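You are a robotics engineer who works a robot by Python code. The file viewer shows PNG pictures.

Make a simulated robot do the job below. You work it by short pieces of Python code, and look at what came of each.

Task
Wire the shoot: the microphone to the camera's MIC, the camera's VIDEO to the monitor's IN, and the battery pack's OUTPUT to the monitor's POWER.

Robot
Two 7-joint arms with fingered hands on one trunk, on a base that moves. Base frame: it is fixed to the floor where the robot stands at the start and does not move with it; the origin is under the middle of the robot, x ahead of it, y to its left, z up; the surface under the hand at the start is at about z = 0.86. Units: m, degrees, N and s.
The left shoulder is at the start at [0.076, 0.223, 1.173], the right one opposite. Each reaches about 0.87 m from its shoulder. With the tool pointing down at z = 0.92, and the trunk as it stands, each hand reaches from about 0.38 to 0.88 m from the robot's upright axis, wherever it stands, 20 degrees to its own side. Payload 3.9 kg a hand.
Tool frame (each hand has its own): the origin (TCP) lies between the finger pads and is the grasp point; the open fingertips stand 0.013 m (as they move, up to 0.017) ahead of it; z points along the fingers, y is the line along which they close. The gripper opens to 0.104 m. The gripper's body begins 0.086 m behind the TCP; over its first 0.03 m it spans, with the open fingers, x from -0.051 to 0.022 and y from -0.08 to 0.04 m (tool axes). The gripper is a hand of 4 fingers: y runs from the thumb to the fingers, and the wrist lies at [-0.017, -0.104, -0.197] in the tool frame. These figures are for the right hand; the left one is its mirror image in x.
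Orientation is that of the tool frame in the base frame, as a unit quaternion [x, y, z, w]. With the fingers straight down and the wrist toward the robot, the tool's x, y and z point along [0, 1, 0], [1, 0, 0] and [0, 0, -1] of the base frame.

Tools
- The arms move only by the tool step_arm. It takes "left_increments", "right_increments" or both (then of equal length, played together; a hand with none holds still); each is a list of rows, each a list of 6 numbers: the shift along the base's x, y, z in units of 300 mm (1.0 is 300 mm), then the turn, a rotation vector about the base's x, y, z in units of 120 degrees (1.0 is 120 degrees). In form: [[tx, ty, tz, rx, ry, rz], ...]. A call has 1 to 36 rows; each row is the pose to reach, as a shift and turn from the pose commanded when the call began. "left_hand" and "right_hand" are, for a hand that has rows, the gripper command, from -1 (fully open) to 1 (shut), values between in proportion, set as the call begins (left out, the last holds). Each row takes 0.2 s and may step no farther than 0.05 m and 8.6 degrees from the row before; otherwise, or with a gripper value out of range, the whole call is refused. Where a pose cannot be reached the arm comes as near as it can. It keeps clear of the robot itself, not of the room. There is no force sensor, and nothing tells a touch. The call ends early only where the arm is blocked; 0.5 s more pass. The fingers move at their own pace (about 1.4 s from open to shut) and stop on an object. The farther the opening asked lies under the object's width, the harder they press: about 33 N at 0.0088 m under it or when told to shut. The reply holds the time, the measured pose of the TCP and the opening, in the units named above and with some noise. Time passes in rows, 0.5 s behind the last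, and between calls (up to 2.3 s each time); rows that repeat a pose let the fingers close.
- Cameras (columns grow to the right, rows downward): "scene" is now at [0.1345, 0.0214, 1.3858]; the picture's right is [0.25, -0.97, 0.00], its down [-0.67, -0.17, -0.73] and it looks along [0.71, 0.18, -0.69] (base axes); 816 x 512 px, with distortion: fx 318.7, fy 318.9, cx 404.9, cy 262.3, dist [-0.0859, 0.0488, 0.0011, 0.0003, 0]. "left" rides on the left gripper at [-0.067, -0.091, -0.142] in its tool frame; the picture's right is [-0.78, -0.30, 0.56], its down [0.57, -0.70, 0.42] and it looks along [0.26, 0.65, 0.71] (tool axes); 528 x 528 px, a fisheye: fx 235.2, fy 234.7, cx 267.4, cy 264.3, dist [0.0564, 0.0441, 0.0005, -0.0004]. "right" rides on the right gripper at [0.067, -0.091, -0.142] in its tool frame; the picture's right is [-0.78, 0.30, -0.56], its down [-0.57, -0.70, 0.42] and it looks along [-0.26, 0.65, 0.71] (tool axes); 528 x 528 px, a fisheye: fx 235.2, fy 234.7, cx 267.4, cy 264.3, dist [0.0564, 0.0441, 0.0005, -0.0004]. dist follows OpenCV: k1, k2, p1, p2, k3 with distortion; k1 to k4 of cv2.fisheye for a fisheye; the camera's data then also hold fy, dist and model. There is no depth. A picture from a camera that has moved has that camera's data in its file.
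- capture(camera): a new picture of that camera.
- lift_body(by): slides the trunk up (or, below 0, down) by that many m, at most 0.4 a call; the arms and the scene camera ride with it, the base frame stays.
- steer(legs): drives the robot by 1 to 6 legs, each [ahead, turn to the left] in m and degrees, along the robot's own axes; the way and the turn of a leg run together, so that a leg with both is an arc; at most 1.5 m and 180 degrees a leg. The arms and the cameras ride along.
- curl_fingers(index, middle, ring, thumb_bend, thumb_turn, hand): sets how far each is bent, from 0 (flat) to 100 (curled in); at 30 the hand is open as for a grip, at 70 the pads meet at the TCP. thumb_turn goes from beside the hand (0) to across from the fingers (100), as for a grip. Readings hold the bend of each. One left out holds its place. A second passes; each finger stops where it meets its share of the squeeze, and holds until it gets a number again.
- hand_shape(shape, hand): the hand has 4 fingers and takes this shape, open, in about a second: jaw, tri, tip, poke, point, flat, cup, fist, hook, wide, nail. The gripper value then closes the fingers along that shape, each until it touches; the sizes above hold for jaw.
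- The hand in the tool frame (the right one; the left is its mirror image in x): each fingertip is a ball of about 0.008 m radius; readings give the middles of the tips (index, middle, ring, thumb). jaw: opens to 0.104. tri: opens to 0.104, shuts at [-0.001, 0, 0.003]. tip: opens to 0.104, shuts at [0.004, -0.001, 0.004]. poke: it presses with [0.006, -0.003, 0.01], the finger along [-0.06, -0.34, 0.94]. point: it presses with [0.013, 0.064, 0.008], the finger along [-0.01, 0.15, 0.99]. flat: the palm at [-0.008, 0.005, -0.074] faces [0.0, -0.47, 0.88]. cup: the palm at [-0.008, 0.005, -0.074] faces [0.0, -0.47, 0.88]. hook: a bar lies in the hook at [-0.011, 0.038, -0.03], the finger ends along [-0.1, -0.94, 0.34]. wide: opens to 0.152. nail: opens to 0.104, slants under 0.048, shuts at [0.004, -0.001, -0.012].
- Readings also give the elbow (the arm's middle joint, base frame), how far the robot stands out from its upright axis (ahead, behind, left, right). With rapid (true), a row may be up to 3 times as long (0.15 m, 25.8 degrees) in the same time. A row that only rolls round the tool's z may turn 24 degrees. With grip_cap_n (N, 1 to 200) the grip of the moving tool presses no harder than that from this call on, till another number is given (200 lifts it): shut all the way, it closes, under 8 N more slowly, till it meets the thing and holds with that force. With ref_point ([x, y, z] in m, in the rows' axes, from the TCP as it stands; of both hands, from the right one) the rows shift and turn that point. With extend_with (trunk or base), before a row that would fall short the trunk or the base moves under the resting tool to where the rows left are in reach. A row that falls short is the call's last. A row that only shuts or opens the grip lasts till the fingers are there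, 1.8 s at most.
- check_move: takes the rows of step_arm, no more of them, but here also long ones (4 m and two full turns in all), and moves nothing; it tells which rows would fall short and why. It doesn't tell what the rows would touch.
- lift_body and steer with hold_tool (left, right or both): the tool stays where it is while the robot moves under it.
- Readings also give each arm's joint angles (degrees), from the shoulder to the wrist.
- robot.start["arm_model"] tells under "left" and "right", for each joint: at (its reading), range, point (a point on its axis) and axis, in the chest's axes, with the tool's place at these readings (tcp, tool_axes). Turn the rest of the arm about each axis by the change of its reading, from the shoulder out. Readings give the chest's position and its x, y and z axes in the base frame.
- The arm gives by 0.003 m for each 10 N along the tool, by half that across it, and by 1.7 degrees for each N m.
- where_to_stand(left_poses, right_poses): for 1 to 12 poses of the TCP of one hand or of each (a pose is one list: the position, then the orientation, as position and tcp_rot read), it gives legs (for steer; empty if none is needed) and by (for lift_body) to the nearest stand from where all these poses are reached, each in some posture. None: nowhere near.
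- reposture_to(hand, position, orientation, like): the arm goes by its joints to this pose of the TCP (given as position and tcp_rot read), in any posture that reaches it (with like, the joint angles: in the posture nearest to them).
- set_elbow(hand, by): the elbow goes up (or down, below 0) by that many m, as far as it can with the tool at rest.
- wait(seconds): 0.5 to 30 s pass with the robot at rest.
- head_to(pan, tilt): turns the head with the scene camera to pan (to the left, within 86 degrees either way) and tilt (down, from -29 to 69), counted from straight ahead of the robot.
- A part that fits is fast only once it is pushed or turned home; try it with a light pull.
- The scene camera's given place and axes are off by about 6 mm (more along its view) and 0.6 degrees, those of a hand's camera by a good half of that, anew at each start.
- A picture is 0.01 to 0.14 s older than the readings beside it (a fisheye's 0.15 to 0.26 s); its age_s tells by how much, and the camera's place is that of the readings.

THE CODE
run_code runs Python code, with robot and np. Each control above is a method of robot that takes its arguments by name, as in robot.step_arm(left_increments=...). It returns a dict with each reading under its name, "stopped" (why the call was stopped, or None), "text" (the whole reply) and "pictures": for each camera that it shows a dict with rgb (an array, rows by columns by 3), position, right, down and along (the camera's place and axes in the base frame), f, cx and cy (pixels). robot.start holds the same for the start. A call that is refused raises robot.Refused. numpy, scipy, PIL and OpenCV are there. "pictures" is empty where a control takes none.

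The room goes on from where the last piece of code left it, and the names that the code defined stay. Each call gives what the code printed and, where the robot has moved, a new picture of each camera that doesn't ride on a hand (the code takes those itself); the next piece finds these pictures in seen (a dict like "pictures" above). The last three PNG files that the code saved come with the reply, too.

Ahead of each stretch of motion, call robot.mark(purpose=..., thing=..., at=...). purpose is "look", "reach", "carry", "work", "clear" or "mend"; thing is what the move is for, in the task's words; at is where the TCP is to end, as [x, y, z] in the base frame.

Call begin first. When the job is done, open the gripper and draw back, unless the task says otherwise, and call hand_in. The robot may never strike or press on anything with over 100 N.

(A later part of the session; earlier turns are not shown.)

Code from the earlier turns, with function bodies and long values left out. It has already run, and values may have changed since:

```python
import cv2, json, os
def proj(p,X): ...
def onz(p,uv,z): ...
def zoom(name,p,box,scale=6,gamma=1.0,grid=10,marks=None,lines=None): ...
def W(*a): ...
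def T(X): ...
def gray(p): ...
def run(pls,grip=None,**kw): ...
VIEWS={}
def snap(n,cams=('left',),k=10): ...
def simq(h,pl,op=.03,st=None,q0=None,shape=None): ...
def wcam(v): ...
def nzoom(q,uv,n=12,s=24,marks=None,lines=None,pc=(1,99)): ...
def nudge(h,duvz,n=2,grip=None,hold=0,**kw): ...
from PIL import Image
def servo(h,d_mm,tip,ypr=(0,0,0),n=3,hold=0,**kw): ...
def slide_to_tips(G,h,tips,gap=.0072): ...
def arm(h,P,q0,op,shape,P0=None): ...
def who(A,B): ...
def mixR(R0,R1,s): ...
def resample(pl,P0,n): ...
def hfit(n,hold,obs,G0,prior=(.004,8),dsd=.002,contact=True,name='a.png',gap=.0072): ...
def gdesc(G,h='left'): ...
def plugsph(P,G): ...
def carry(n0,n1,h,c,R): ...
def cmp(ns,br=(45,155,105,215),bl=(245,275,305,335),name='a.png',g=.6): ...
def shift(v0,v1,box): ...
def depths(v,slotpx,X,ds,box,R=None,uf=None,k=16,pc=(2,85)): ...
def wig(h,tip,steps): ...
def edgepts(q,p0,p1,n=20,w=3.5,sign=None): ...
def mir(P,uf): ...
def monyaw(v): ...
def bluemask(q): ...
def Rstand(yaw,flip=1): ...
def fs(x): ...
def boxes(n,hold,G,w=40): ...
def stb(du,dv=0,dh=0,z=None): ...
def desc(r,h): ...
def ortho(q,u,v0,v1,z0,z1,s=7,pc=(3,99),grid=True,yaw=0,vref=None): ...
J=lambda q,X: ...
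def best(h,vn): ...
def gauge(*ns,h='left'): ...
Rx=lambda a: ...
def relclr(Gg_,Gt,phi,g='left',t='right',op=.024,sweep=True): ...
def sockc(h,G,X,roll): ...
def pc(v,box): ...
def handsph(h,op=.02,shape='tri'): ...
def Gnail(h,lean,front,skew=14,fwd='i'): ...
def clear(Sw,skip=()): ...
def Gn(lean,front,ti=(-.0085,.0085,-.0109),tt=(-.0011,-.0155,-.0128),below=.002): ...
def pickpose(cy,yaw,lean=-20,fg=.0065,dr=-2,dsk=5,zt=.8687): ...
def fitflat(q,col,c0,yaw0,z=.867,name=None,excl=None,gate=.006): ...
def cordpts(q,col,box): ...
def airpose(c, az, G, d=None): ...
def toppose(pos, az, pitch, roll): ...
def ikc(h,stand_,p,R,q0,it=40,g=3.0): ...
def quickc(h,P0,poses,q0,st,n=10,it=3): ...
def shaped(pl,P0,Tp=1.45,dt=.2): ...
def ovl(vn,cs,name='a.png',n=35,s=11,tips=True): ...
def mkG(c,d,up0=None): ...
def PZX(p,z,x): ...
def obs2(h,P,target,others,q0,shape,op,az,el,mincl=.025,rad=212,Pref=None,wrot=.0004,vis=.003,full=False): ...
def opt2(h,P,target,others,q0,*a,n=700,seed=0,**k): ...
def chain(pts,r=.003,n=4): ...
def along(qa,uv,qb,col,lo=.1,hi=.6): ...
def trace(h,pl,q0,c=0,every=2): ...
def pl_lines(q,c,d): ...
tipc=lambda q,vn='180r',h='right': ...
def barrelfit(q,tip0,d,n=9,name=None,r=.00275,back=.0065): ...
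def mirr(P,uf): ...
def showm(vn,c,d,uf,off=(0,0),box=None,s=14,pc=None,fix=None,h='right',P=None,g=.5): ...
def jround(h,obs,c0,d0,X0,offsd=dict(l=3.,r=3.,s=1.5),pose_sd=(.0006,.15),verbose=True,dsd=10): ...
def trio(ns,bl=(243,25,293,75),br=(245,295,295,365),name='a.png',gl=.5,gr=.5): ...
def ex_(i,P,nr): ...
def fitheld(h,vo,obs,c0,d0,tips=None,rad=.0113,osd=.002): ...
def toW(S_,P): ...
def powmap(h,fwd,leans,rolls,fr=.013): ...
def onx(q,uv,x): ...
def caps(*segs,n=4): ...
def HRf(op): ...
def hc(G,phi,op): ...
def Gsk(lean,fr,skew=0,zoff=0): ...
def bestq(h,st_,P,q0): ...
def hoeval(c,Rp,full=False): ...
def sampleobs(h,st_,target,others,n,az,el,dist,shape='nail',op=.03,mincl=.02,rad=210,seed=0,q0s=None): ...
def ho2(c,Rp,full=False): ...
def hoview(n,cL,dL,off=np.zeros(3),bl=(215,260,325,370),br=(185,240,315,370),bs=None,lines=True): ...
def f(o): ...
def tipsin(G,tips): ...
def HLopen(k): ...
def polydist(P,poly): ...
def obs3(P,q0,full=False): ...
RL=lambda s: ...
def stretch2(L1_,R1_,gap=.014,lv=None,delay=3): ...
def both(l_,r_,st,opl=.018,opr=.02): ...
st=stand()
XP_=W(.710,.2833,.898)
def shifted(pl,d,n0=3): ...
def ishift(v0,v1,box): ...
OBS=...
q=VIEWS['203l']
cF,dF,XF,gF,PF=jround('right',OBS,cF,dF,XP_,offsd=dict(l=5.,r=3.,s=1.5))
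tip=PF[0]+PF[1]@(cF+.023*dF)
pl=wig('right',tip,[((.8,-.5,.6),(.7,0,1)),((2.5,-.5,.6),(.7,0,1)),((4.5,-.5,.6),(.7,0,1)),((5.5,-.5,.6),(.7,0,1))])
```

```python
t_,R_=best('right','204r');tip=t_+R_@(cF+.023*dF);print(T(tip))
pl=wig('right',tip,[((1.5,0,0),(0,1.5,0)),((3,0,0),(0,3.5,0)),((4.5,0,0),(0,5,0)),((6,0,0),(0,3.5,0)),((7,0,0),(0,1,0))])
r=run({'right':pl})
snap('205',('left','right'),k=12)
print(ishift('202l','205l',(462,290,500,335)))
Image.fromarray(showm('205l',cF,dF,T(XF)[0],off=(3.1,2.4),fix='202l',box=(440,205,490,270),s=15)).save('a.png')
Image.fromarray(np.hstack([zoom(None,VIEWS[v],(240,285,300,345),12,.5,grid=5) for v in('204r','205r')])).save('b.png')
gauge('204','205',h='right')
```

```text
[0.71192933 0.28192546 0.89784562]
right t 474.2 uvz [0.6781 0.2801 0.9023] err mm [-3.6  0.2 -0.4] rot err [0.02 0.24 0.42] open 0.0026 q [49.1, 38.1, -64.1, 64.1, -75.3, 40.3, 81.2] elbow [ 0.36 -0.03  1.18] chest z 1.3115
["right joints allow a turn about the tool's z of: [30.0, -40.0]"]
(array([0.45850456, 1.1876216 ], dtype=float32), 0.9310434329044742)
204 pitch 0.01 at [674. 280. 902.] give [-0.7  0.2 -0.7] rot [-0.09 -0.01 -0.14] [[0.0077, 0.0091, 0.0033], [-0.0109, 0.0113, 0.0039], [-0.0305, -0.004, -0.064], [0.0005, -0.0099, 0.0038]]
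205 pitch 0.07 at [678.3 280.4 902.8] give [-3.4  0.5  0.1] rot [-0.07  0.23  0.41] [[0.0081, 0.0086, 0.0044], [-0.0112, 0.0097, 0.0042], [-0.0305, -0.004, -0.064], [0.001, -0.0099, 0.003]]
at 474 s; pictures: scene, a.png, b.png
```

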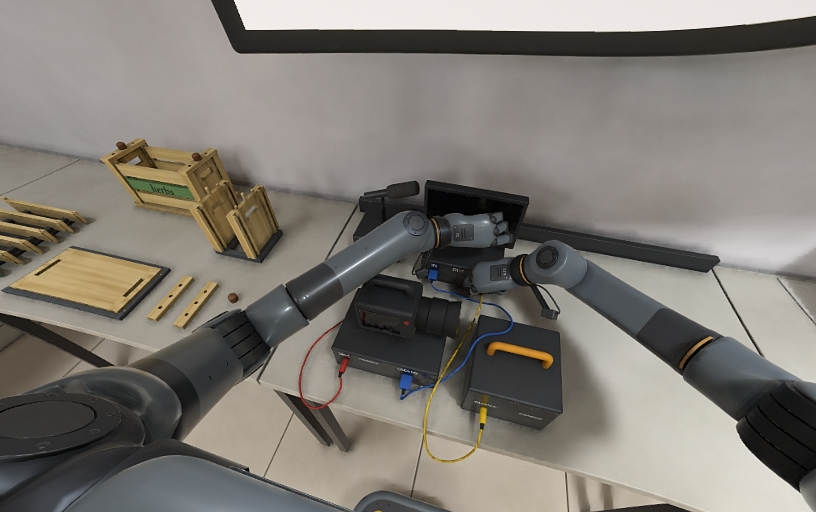

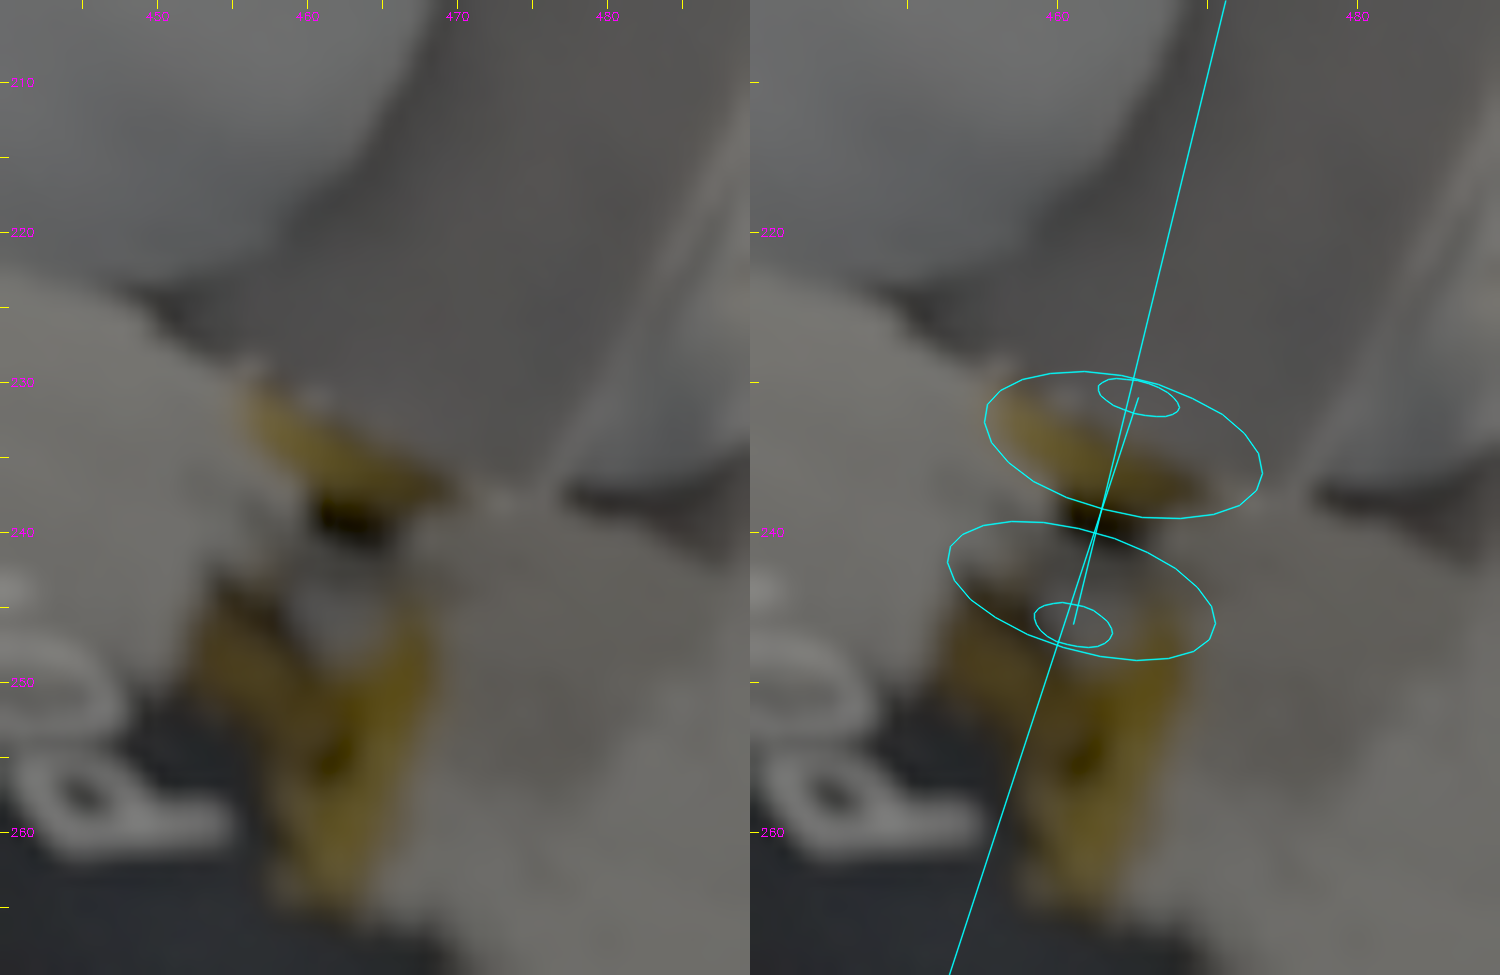

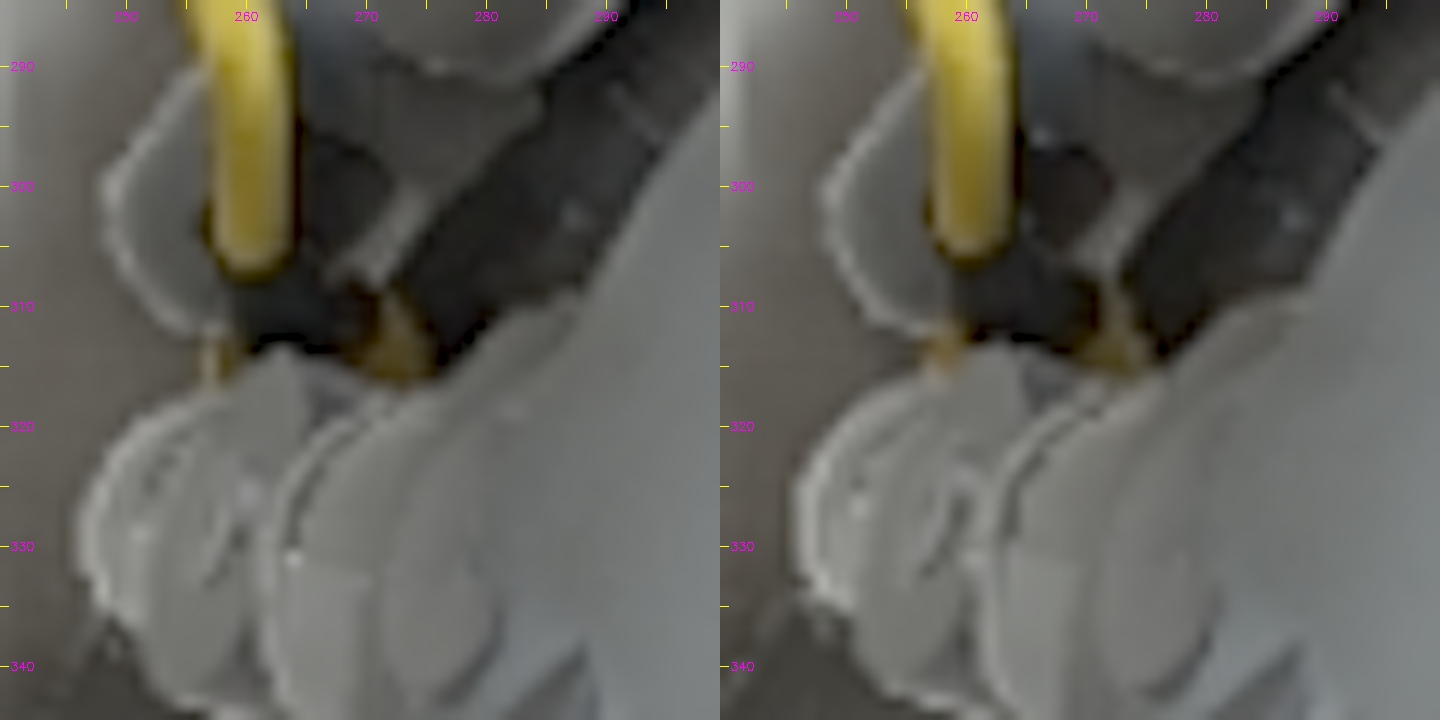

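```python
pl=wig('right',tip,[((1,0,0),(0,-2,0)),((2,0,0),(0,-4,0)),((3,0,0),(0,-1.5,0)),((4,0,0),(0,1.5,0)),((5,0,0),(0,4,0)),((6,0,0),(0,1.5,0)),((6.5,0,0),(0,-1,0))])
S_,q_=simq('right',pl,.01,st)
r=run({'right':pl})
snap('206',('left','right'),k=12)
print(ishift('202l','206l',(462,290,500,335)))
Image.fromarray(showm('206l',cF,dF,T(XF)[0],off=(3.1,2.4),fix='202l',box=(440,205,490,270),s=15)).save('a.png')
Image.fromarray(np.hstack([zoom(None,VIEWS[v],(240,285,300,345),12,.5,grid=5) for v in('205r','206r')])).save('b.png')
gauge('205','206',h='right')
```

```text
right 7 rows err 0.0000 margin 60 q [ 49.  37. -63.  62. -74.  40.  79.] elbow [ 0.36 -0.03  1.17] {'bat': (0.012, 1, 27), 'mon': (0.006, 6, 10)}
right t 476.0 uvz [0.6846 0.2803 0.9013] err mm [-3.6  0.4 -1.4] rot err [-0.09  0.2   0.27] open 0.0027 q [48.8, 37.1, -63.3, 62.2, -73.8, 40.6, 78.9] elbow [ 0.36 -0.02  1.18] chest z 1.3115
["right joints allow a turn about the tool's z of: [30.0, -40.0]"]
(array([1.3535161, 2.4990406], dtype=float32), 0.9166241260639653)
205 pitch 0.07 at [678.3 280.4 902.8] give [-3.4  0.5  0.1] rot [-0.07  0.23  0.41] [[0.0081, 0.0086, 0.0044], [-0.0112, 0.0097, 0.0042], [-0.0305, -0.004, -0.064], [0.001, -0.0099, 0.003]]
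206 pitch 0.09 at [683.7 280.2 902. ] give [-4.5  0.4 -0.6] rot [-0.19  0.18  0.31] [[0.0081, 0.0086, 0.0044], [-0.0112, 0.0097, 0.0042], [-0.0305, -0.004, -0.064], [0.001, -0.0099, 0.003]]
at 476 s; pictures: scene, a.png, b.png
```

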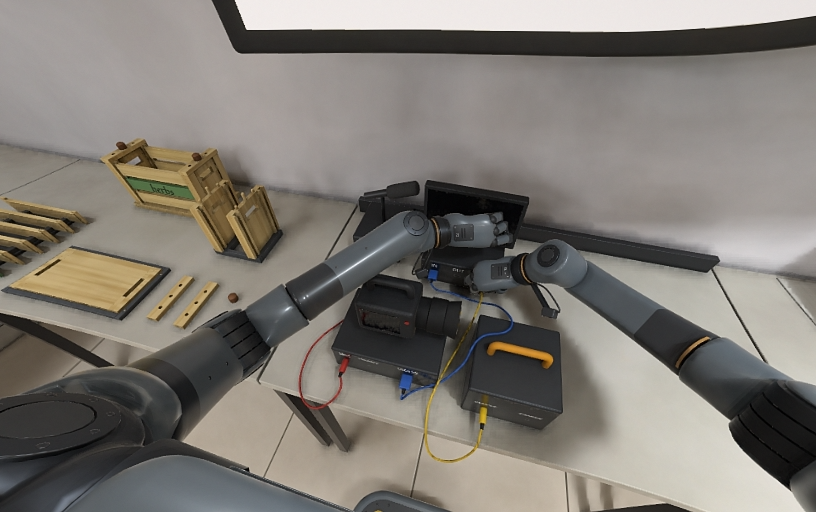

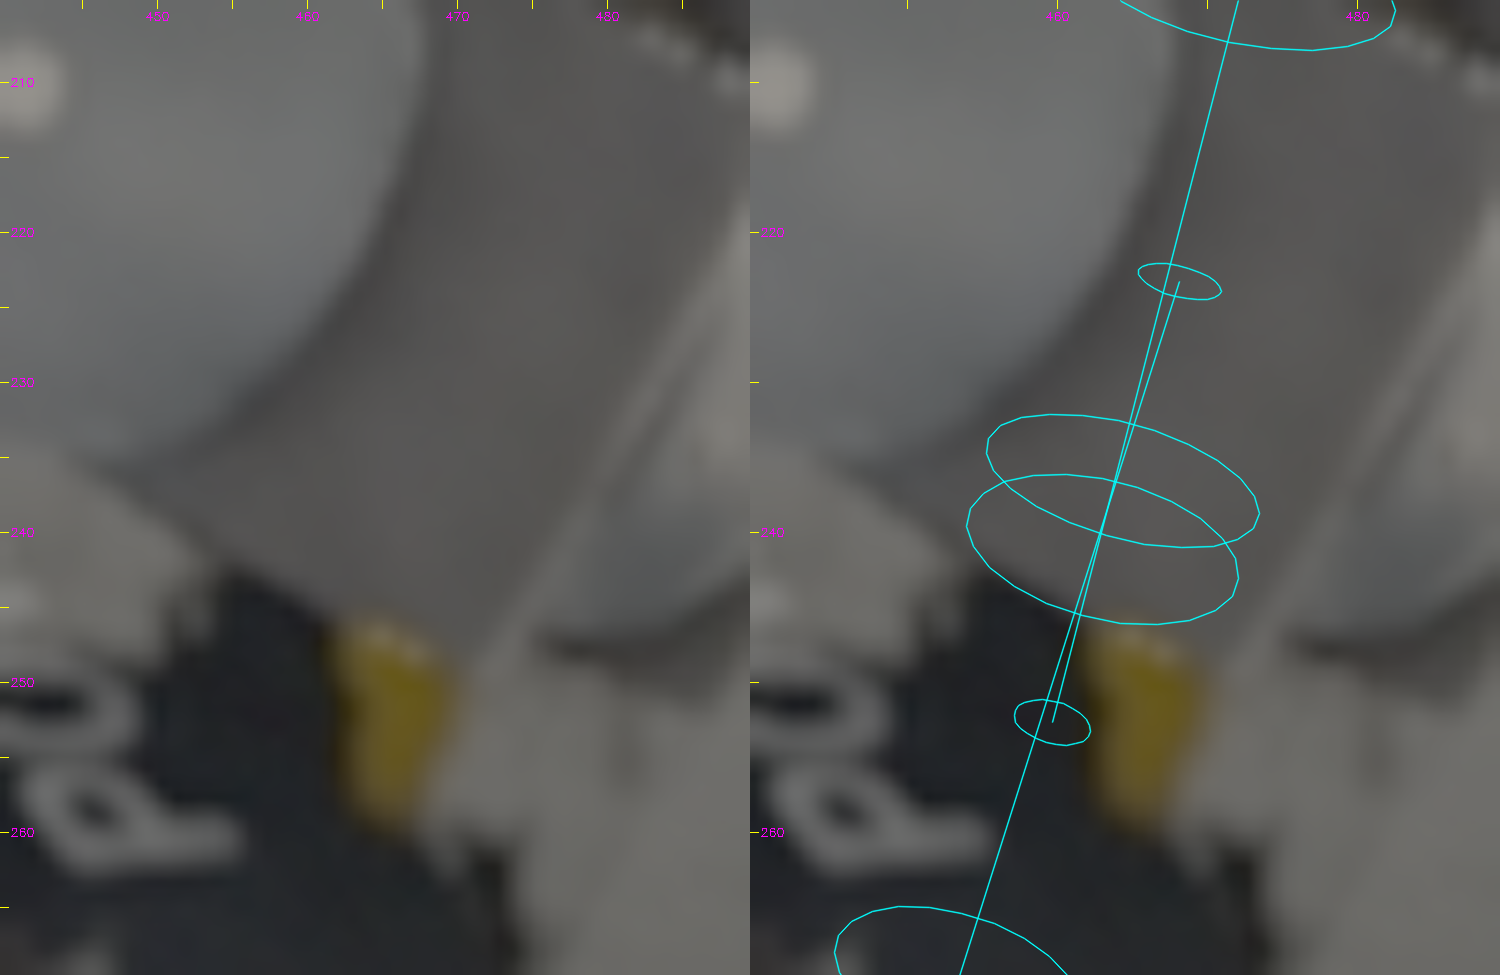

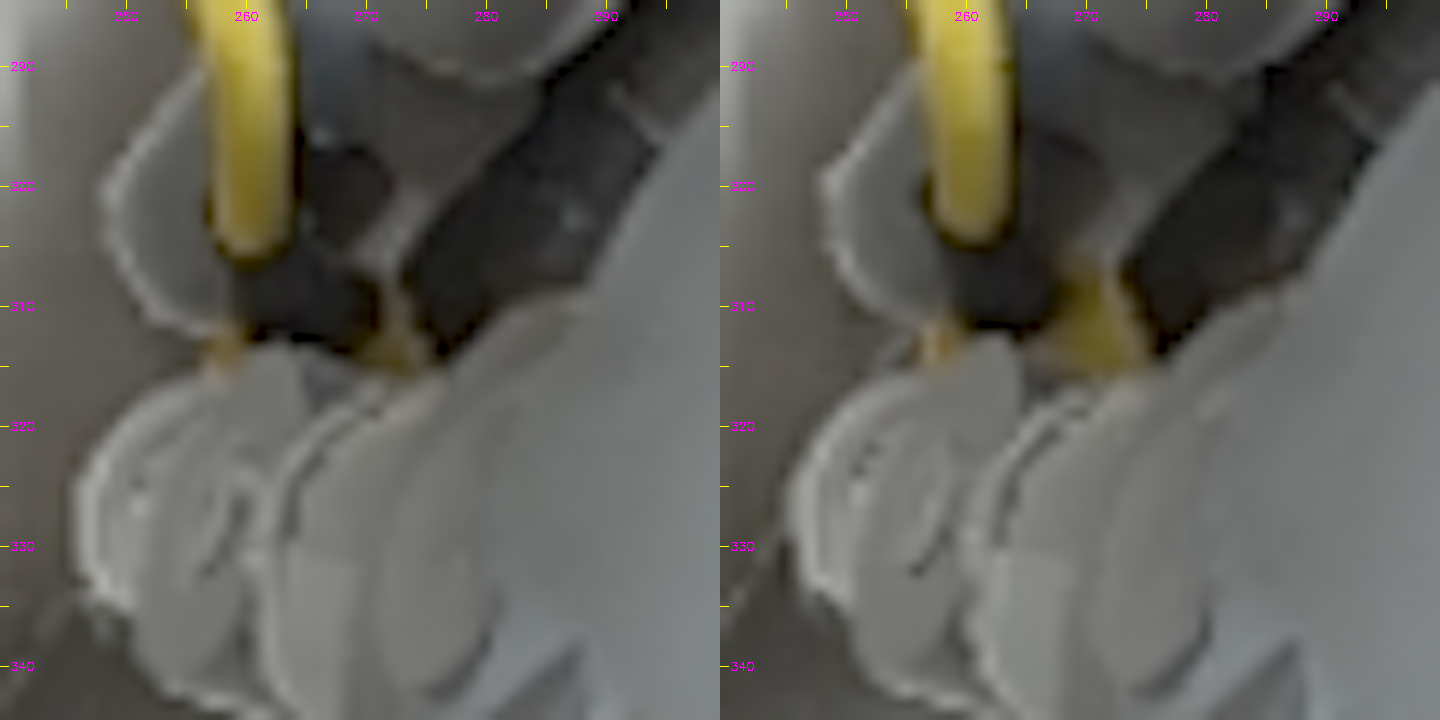

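```python
Image.fromarray(np.hstack([zoom(None,VIEWS[v],(264,132,528,396),3,.6,grid=20) for v in('204l','206l')])).save('a.png')
Image.fromarray(np.hstack([zoom(None,VIEWS[v],(200,290,360,450),5,.6,grid=20) for v in('204r','206r')])).save('b.png')
```

```text
at 476 s; pictures: a.png, b.png
```

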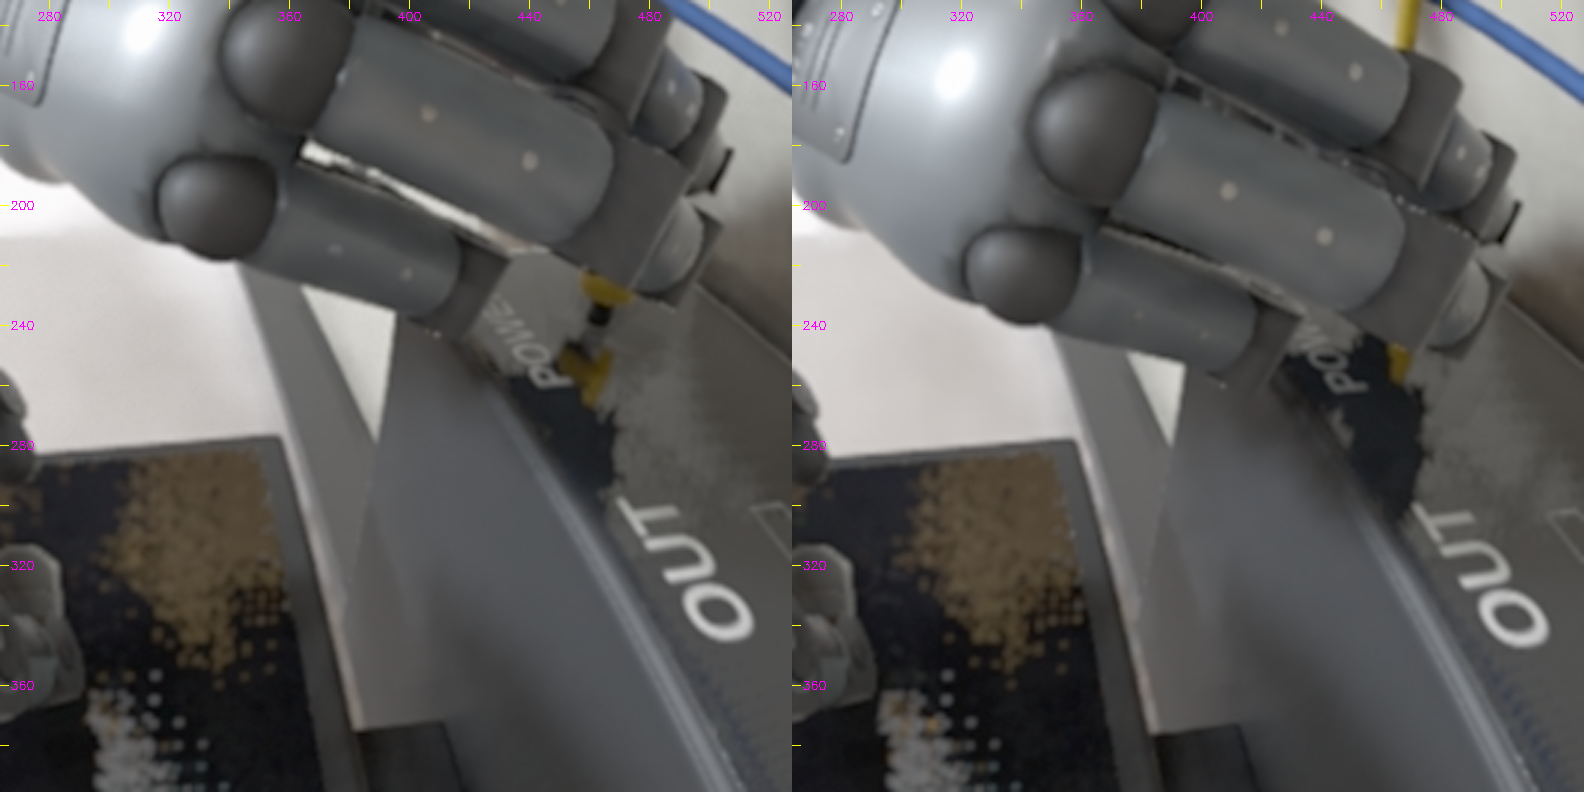

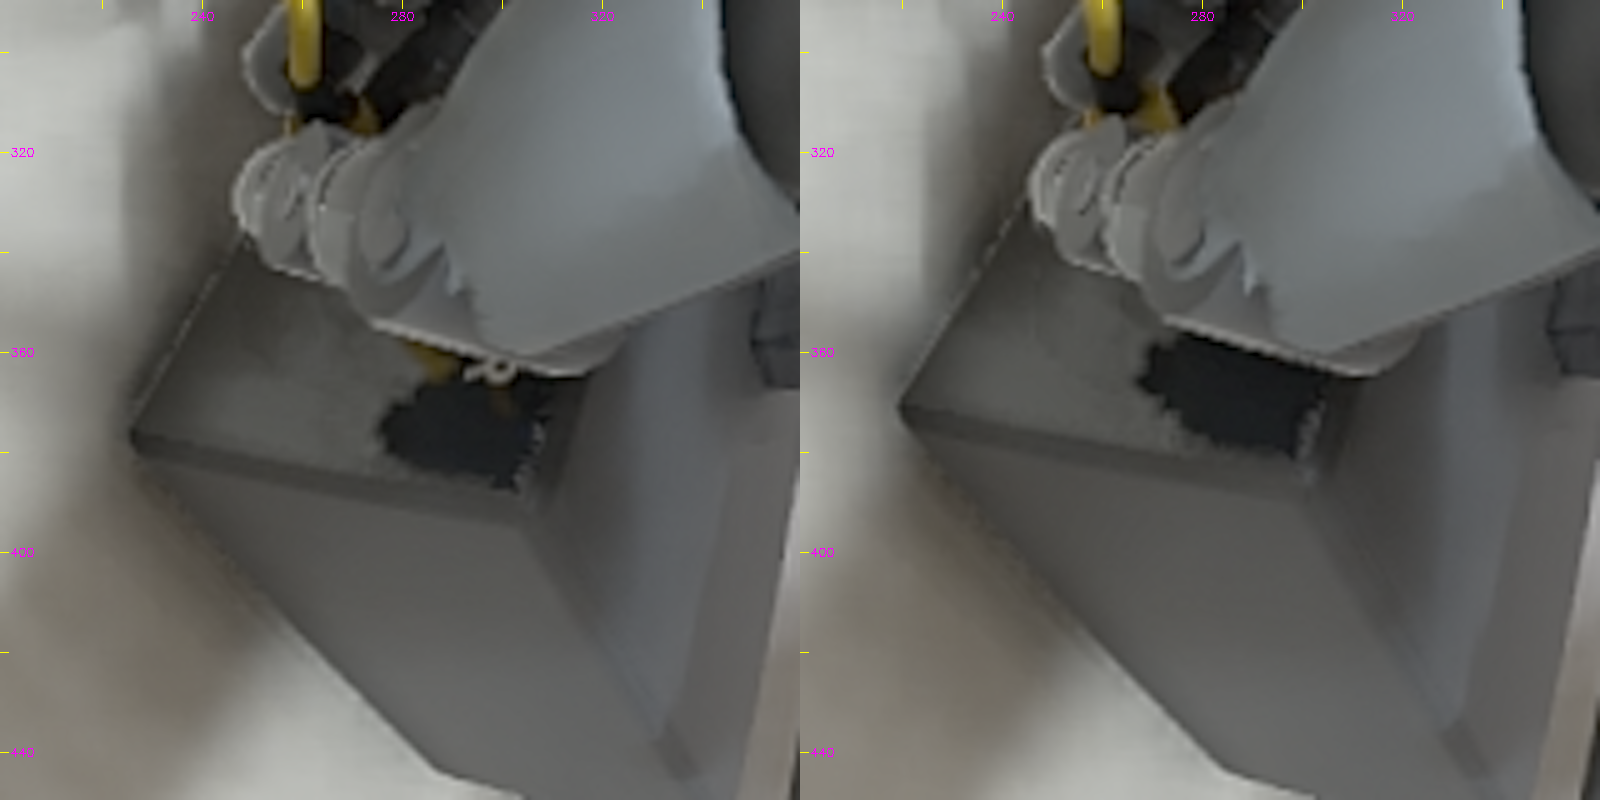

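```python
def patch_shift(v0,v1,c,n,init=(0,0)):
    g0=gray(VIEWS[v0]).astype(np.float32);g1=gray(VIEWS[v1]).astype(np.float32);x,y=c
    a=g0[y-n:y+n+1,x-n:x+n+1];w=np.array([[1,0,x-n+init[0]],[0,1,y-n+init[1]]],np.float32)
    cc,w=cv2.findTransformECC(a,g1,w,cv2.MOTION_TRANSLATION,(3,200,1e-6),None,1);return w[:,2]-[x-n,y-n],round(cc,3)
q4=wcam('204r')
for nm,c_,z_ in [('bottom front corner',(226,377),.8625),('rear bottom corner',(287,443),.8625)]:
    X_=onz(q4,c_,z_)[0]
    for v in('203r','205r','206r'):
        pr_=proj(wcam(v),X_)[0]-c_
        s_,cc=patch_shift('204r',v,c_,8,pr_);J=(proj(wcam(v),X_+W(.001,0,0))-proj(wcam(v),X_))[0]
        print(nm,T(X_).round(3),v,'pred',pr_.round(2),'meas',s_.round(2),cc,'px/mm u',J.round(2),'extra du of monitor %.1f'%((s_-pr_)@J/(J@J)))
for v in('203r','205r','206r'): print(v,'plug rear',patch_shift('204r',v,(260,306),4),T(best('right',v)[0]).round(4))
print(T(best('right','204r')[0]).round(4))
for c_ in [(376,268),(357,279),(384,372),(510,335),(470,302)]: print(c_,patch_shift('204l','205l',c_,9),patch_shift('204l','206l',c_,9))
Image.fromarray(np.hstack([VIEWS['204l']['rgb'],VIEWS['206l']['rgb']])).resize((1584,792)).save('a.png')
```

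```text
bottom front corner [0.711 0.243 0.862] 203r pred [3.25 4.65] meas [3.18 4.18] 0.991 px/mm u [0.61 0.62] extra du of monitor -0.4
bottom front corner [0.711 0.243 0.862] 205r pred [-3.51 -2.94] meas [-3.2  -2.86] 0.988 px/mm u [0.61 0.68] extra du of monitor 0.3
bottom front corner [0.711 0.243 0.862] 206r pred [-5.97 -6.1 ] meas [-5.53 -5.12] 0.967 px/mm u [0.63 0.71] extra du of monitor 1.1
rear bottom corner [0.862 0.239 0.862] 203r pred [4.11 1.72] meas [3.89 1.33] 0.995 px/mm u [0.28 0.24] extra du of monitor -1.1
rear bottom corner [0.862 0.239 0.862] 205r pred [-1.93 -0.09] meas [-1.96 -0.52] 0.993 px/mm u [0.29 0.26] extra du of monitor -0.8
rear bottom corner [0.862 0.239 0.862] 206r pred [-2.62 -1.2 ] meas [-2.46 -0.07] 0.997 px/mm u [0.29 0.27] extra du of monitor 2.2
203r plug rear (array([-0.31764221, -0.56106567]), 0.952) [0.67   0.2813 0.9024]
205r plug rear (array([-0.14712524, -1.37091064]), 0.972) [0.6783 0.2804 0.9028]
206r plug rear (array([ 0.12438965, -2.68164062]), 0.976) [0.6837 0.2802 0.902 ]
[0.6743 0.2799 0.9022]
(376, 268) (array([ 0.10598755, -0.42837524]), 0.999) (array([ 0.04821777, -0.58908081]), 0.999)
(357, 279) (array([0.62197876, 0.50302124]), 0.998) (array([0.86355591, 1.24157715]), 0.997)
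(384, 372) (array([0.65893555, 0.10519409]), 0.996) (array([1.11688232, 1.26379395]), 0.997)
(510, 335) (array([0.0954895 , 0.58813477]), 0.996) (array([1.0763855 , 2.03814697]), 1.0)
(470, 302) (array([0.34158325, 0.71224976]), 0.975) (array([1.29666138, 2.01278687]), 0.961)
at 476 s; pictures: a.png
```

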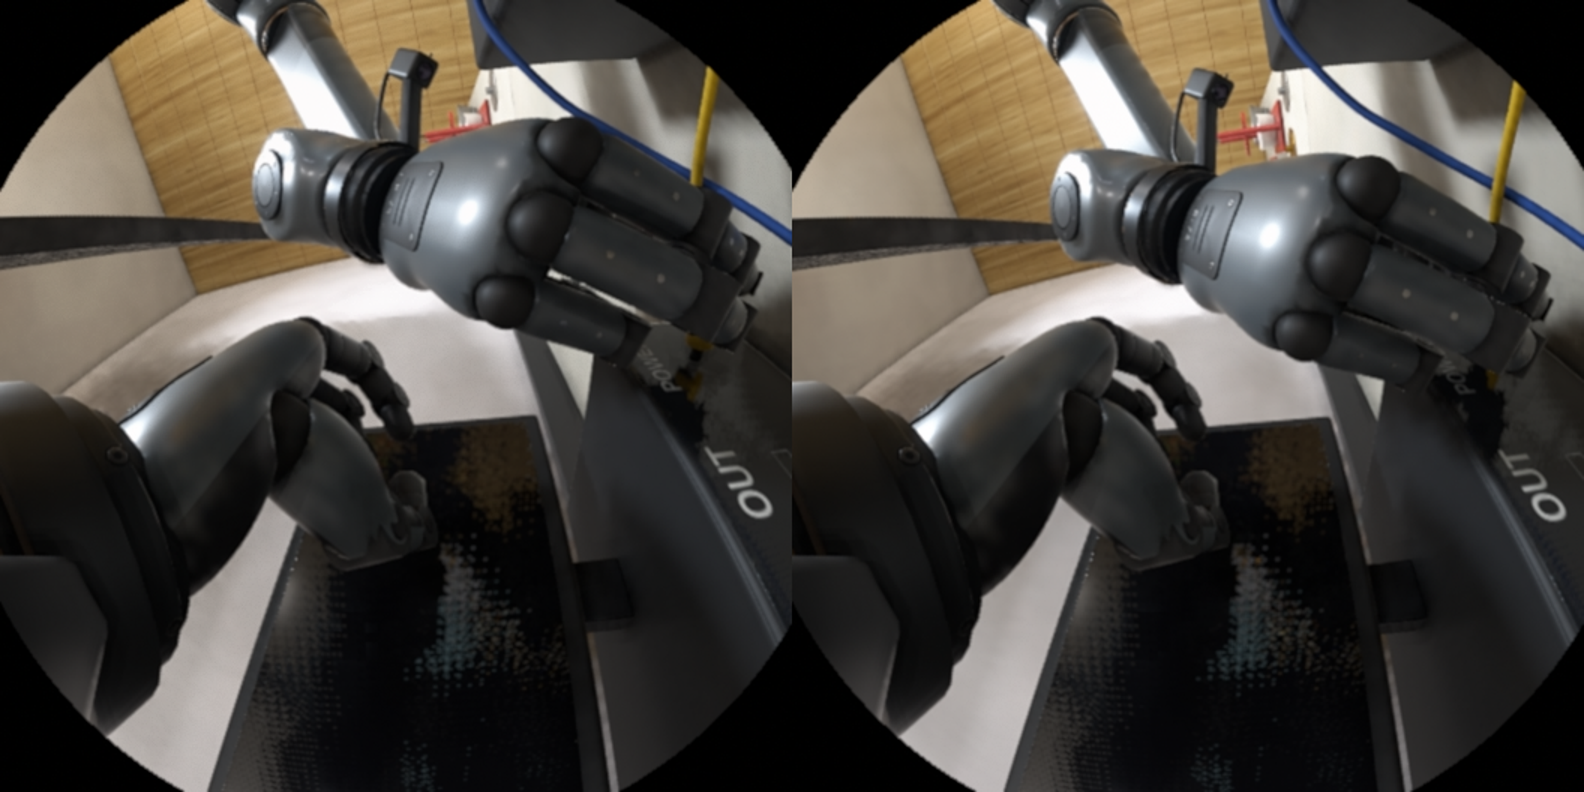

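```python
pl=wig('right',tip,[((.3,0,0),(0,2.5,0)),((.6,0,0),(0,4.5,0)),((.9,0,0),(0,2,0)),((1.2,0,0),(0,-1,0)),((1.5,0,0),(0,-3.5,0)),((1.5,0,0),(0,-2,0))])
S_,q_=simq('right',pl,.01,st)
r=run({'right':pl})
snap('207',('left','right'),k=12)
Image.fromarray(np.hstack([zoom(None,VIEWS[v],(430,215,500,285),11,.5,grid=5) for v in('206l','207l')])).save('a.png')
Image.fromarray(np.hstack([zoom(None,VIEWS[v],(240,285,300,345),12,.5,grid=5) for v in('206r','207r')])).save('b.png')
gauge('206','207',h='right')
for c_ in [(376,268),(357,279),(384,372),(510,335),(470,302)]: print(c_,patch_shift('206l','207l',c_,9))
X_=onz(q4,(226,377),.8625)[0];v='207r';pr_=proj(wcam(v),X_)[0]-(226,377);s_,cc=patch_shift('204r',v,(226,377),8,pr_);J=(proj(wcam(v),X_+W(.001,0,0))-proj(wcam(v),X_))[0];print(pr_,s_,'extra du of monitor %.1f'%((s_-pr_)@J/(J@J)))
print('plug rear',patch_shift('206r',v,(260,305),4))
```

```text
right 6 rows err 0.0000 margin 59 q [ 48.  37. -62.  61. -72.  41.  76.] elbow [ 0.36 -0.03  1.17] {'bat': (0.013, 4, 27), 'mon': (0.004, 3, 10)}
right t 477.4 uvz [0.6849 0.2802 0.9012] err mm [-4.8  0.5 -1.4] rot err [0.18 0.31 0.22] open 0.0028 q [47.1, 36.8, -61.5, 61.6, -71.3, 40.8, 75.7] elbow [ 0.36 -0.02  1.17] chest z 1.3113
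["right joints allow a turn about the tool's z of: [40.0, -40.0]"]
206 pitch 0.09 at [683.7 280.2 902. ] give [-4.5  0.4 -0.6] rot [-0.19  0.18  0.31] [[0.0081, 0.0086, 0.0044], [-0.0112, 0.0097, 0.0042], [-0.0305, -0.004, -0.064], [0.001, -0.0099, 0.003]]
207 pitch 0.10 at [684.9 279.9 901.1] give [-4.8  0.2 -1.4] rot [0.14 0.27 0.24] [[0.0077, 0.0101, 0.0046], [-0.0112, 0.0097, 0.0042], [-0.0305, -0.004, -0.064], [0.001, -0.0099, 0.003]]
(376, 268) (array([0.08303833, 0.15582275]), 0.998)
(357, 279) (array([ 0.21334839, -0.1333313 ]), 0.998)
(384, 372) (array([ 0.00668335, -0.5710144 ]), 0.993)
(510, 335) (array([-0.70297241, -0.69668579]), 0.998)
(470, 302) (array([-0.53701782, -0.44876099]), 0.99)
[-5.09929875 -5.14533203] [-5.07640076 -2.49584961] extra du of monitor 2.1
plug rear (array([-0.14738464, -0.23193359]), 0.987)
at 477 s; pictures: scene, a.png, b.png
```

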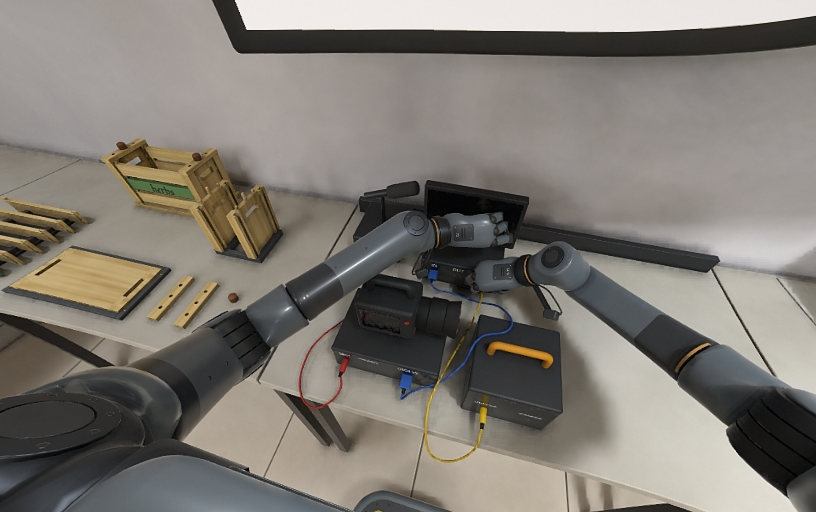

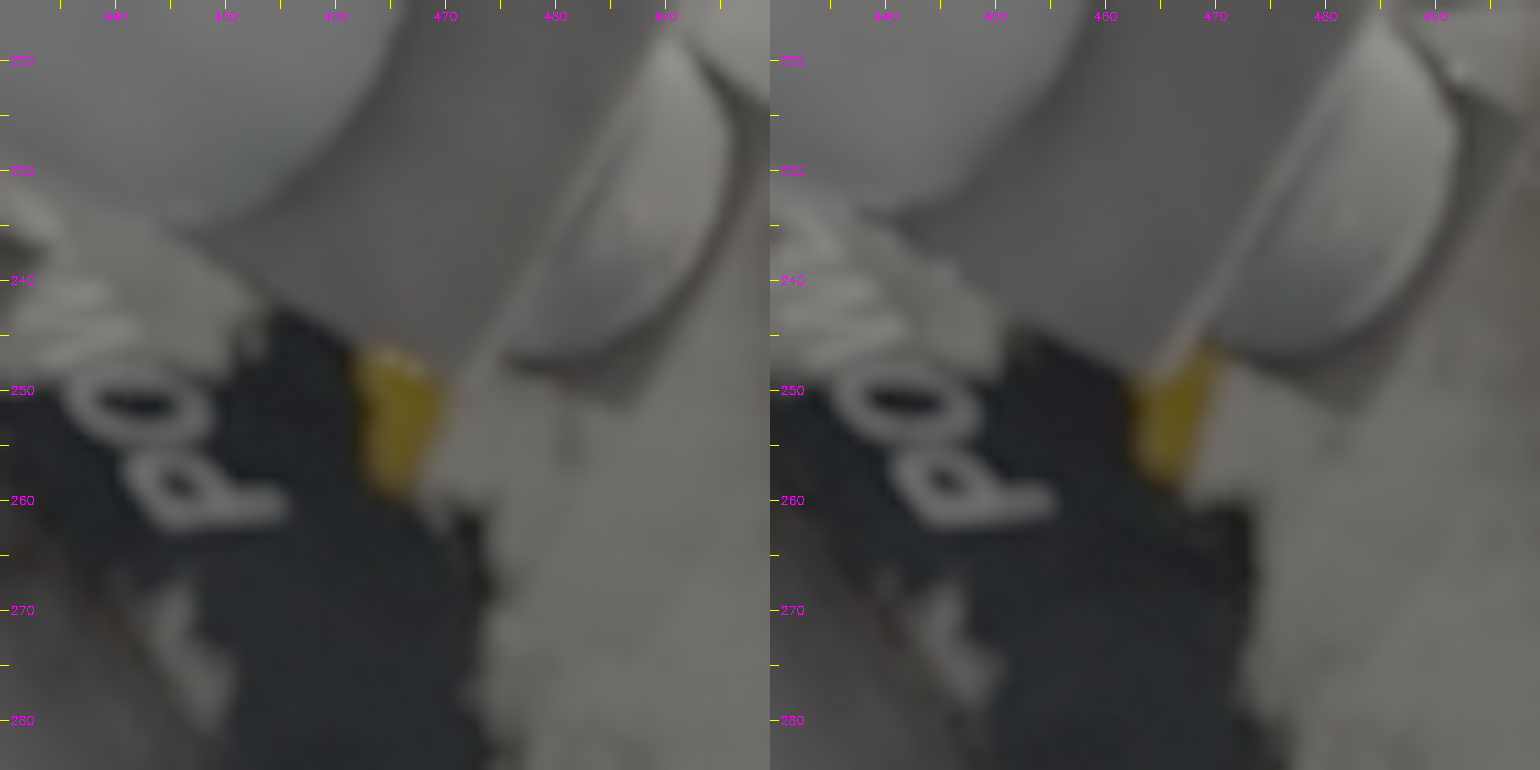

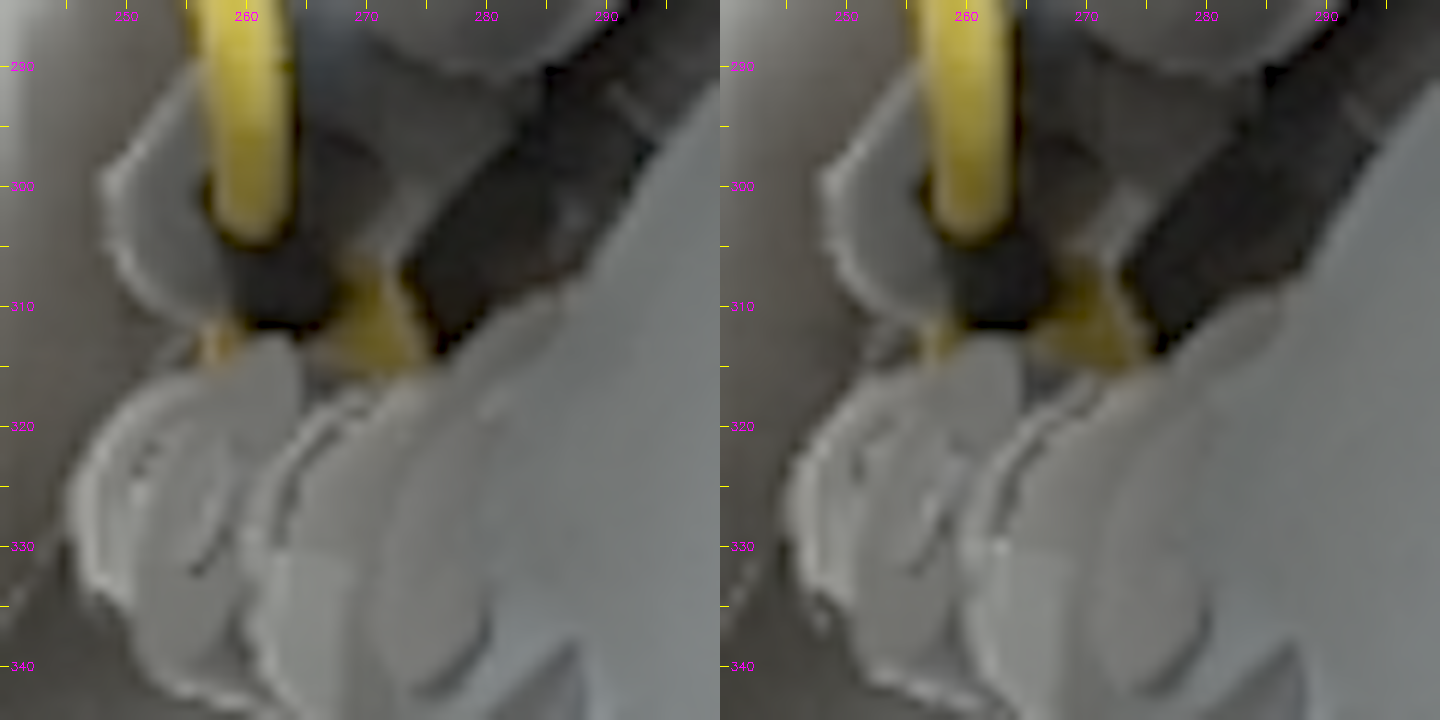

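```python
r=nudge('right',(-9,0,0),n=4)
snap('208',('left','right'),k=12)
Image.fromarray(np.hstack([zoom(None,VIEWS[v],(430,215,500,285),11,.5,grid=5) for v in('207l','208l')])).save('a.png')
Image.fromarray(np.hstack([zoom(None,VIEWS[v],(210,285,310,385),7,.5,grid=10) for v in('207r','208r')])).save('b.png')
gauge('207','208',h='right')
print('corner',patch_shift('207r','208r',(221,374),8),'plug rear',patch_shift('207r','208r',(260,305),4))
```

```text
right t 478.6 uvz [0.6826 0.2791 0.9017] err mm [ 1.9 -0.6 -0.9] rot err [ 0.33 -0.14 -0.01] open 0.0026 q [46.7, 37.8, -61.7, 63.4, -72.0, 39.6, 76.8] elbow [ 0.35 -0.03  1.17] chest z 1.3118
["right joints allow a turn about the tool's z of: [30.0, -50.0]"]
207 pitch 0.10 at [684.9 279.9 901.1] give [-4.8  0.2 -1.4] rot [0.14 0.27 0.24] [[0.0077, 0.0101, 0.0046], [-0.0112, 0.0097, 0.0042], [-0.0305, -0.004, -0.064], [0.001, -0.0099, 0.003]]
208 pitch -0.02 at [682.9 279.8 902. ] give [ 2.2  0.1 -0.6] rot [ 0.28 -0.16 -0.04] [[0.0077, 0.009, 0.0041], [-0.0106, 0.0116, 0.0044], [-0.0305, -0.004, -0.064], [0.001, -0.0099, 0.003]]
corner (array([ 0.22731018, -0.78518677]), 0.991) plug rear (array([0.42126465, 0.98471069]), 0.961)
at 479 s; pictures: scene, a.png, b.png
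```

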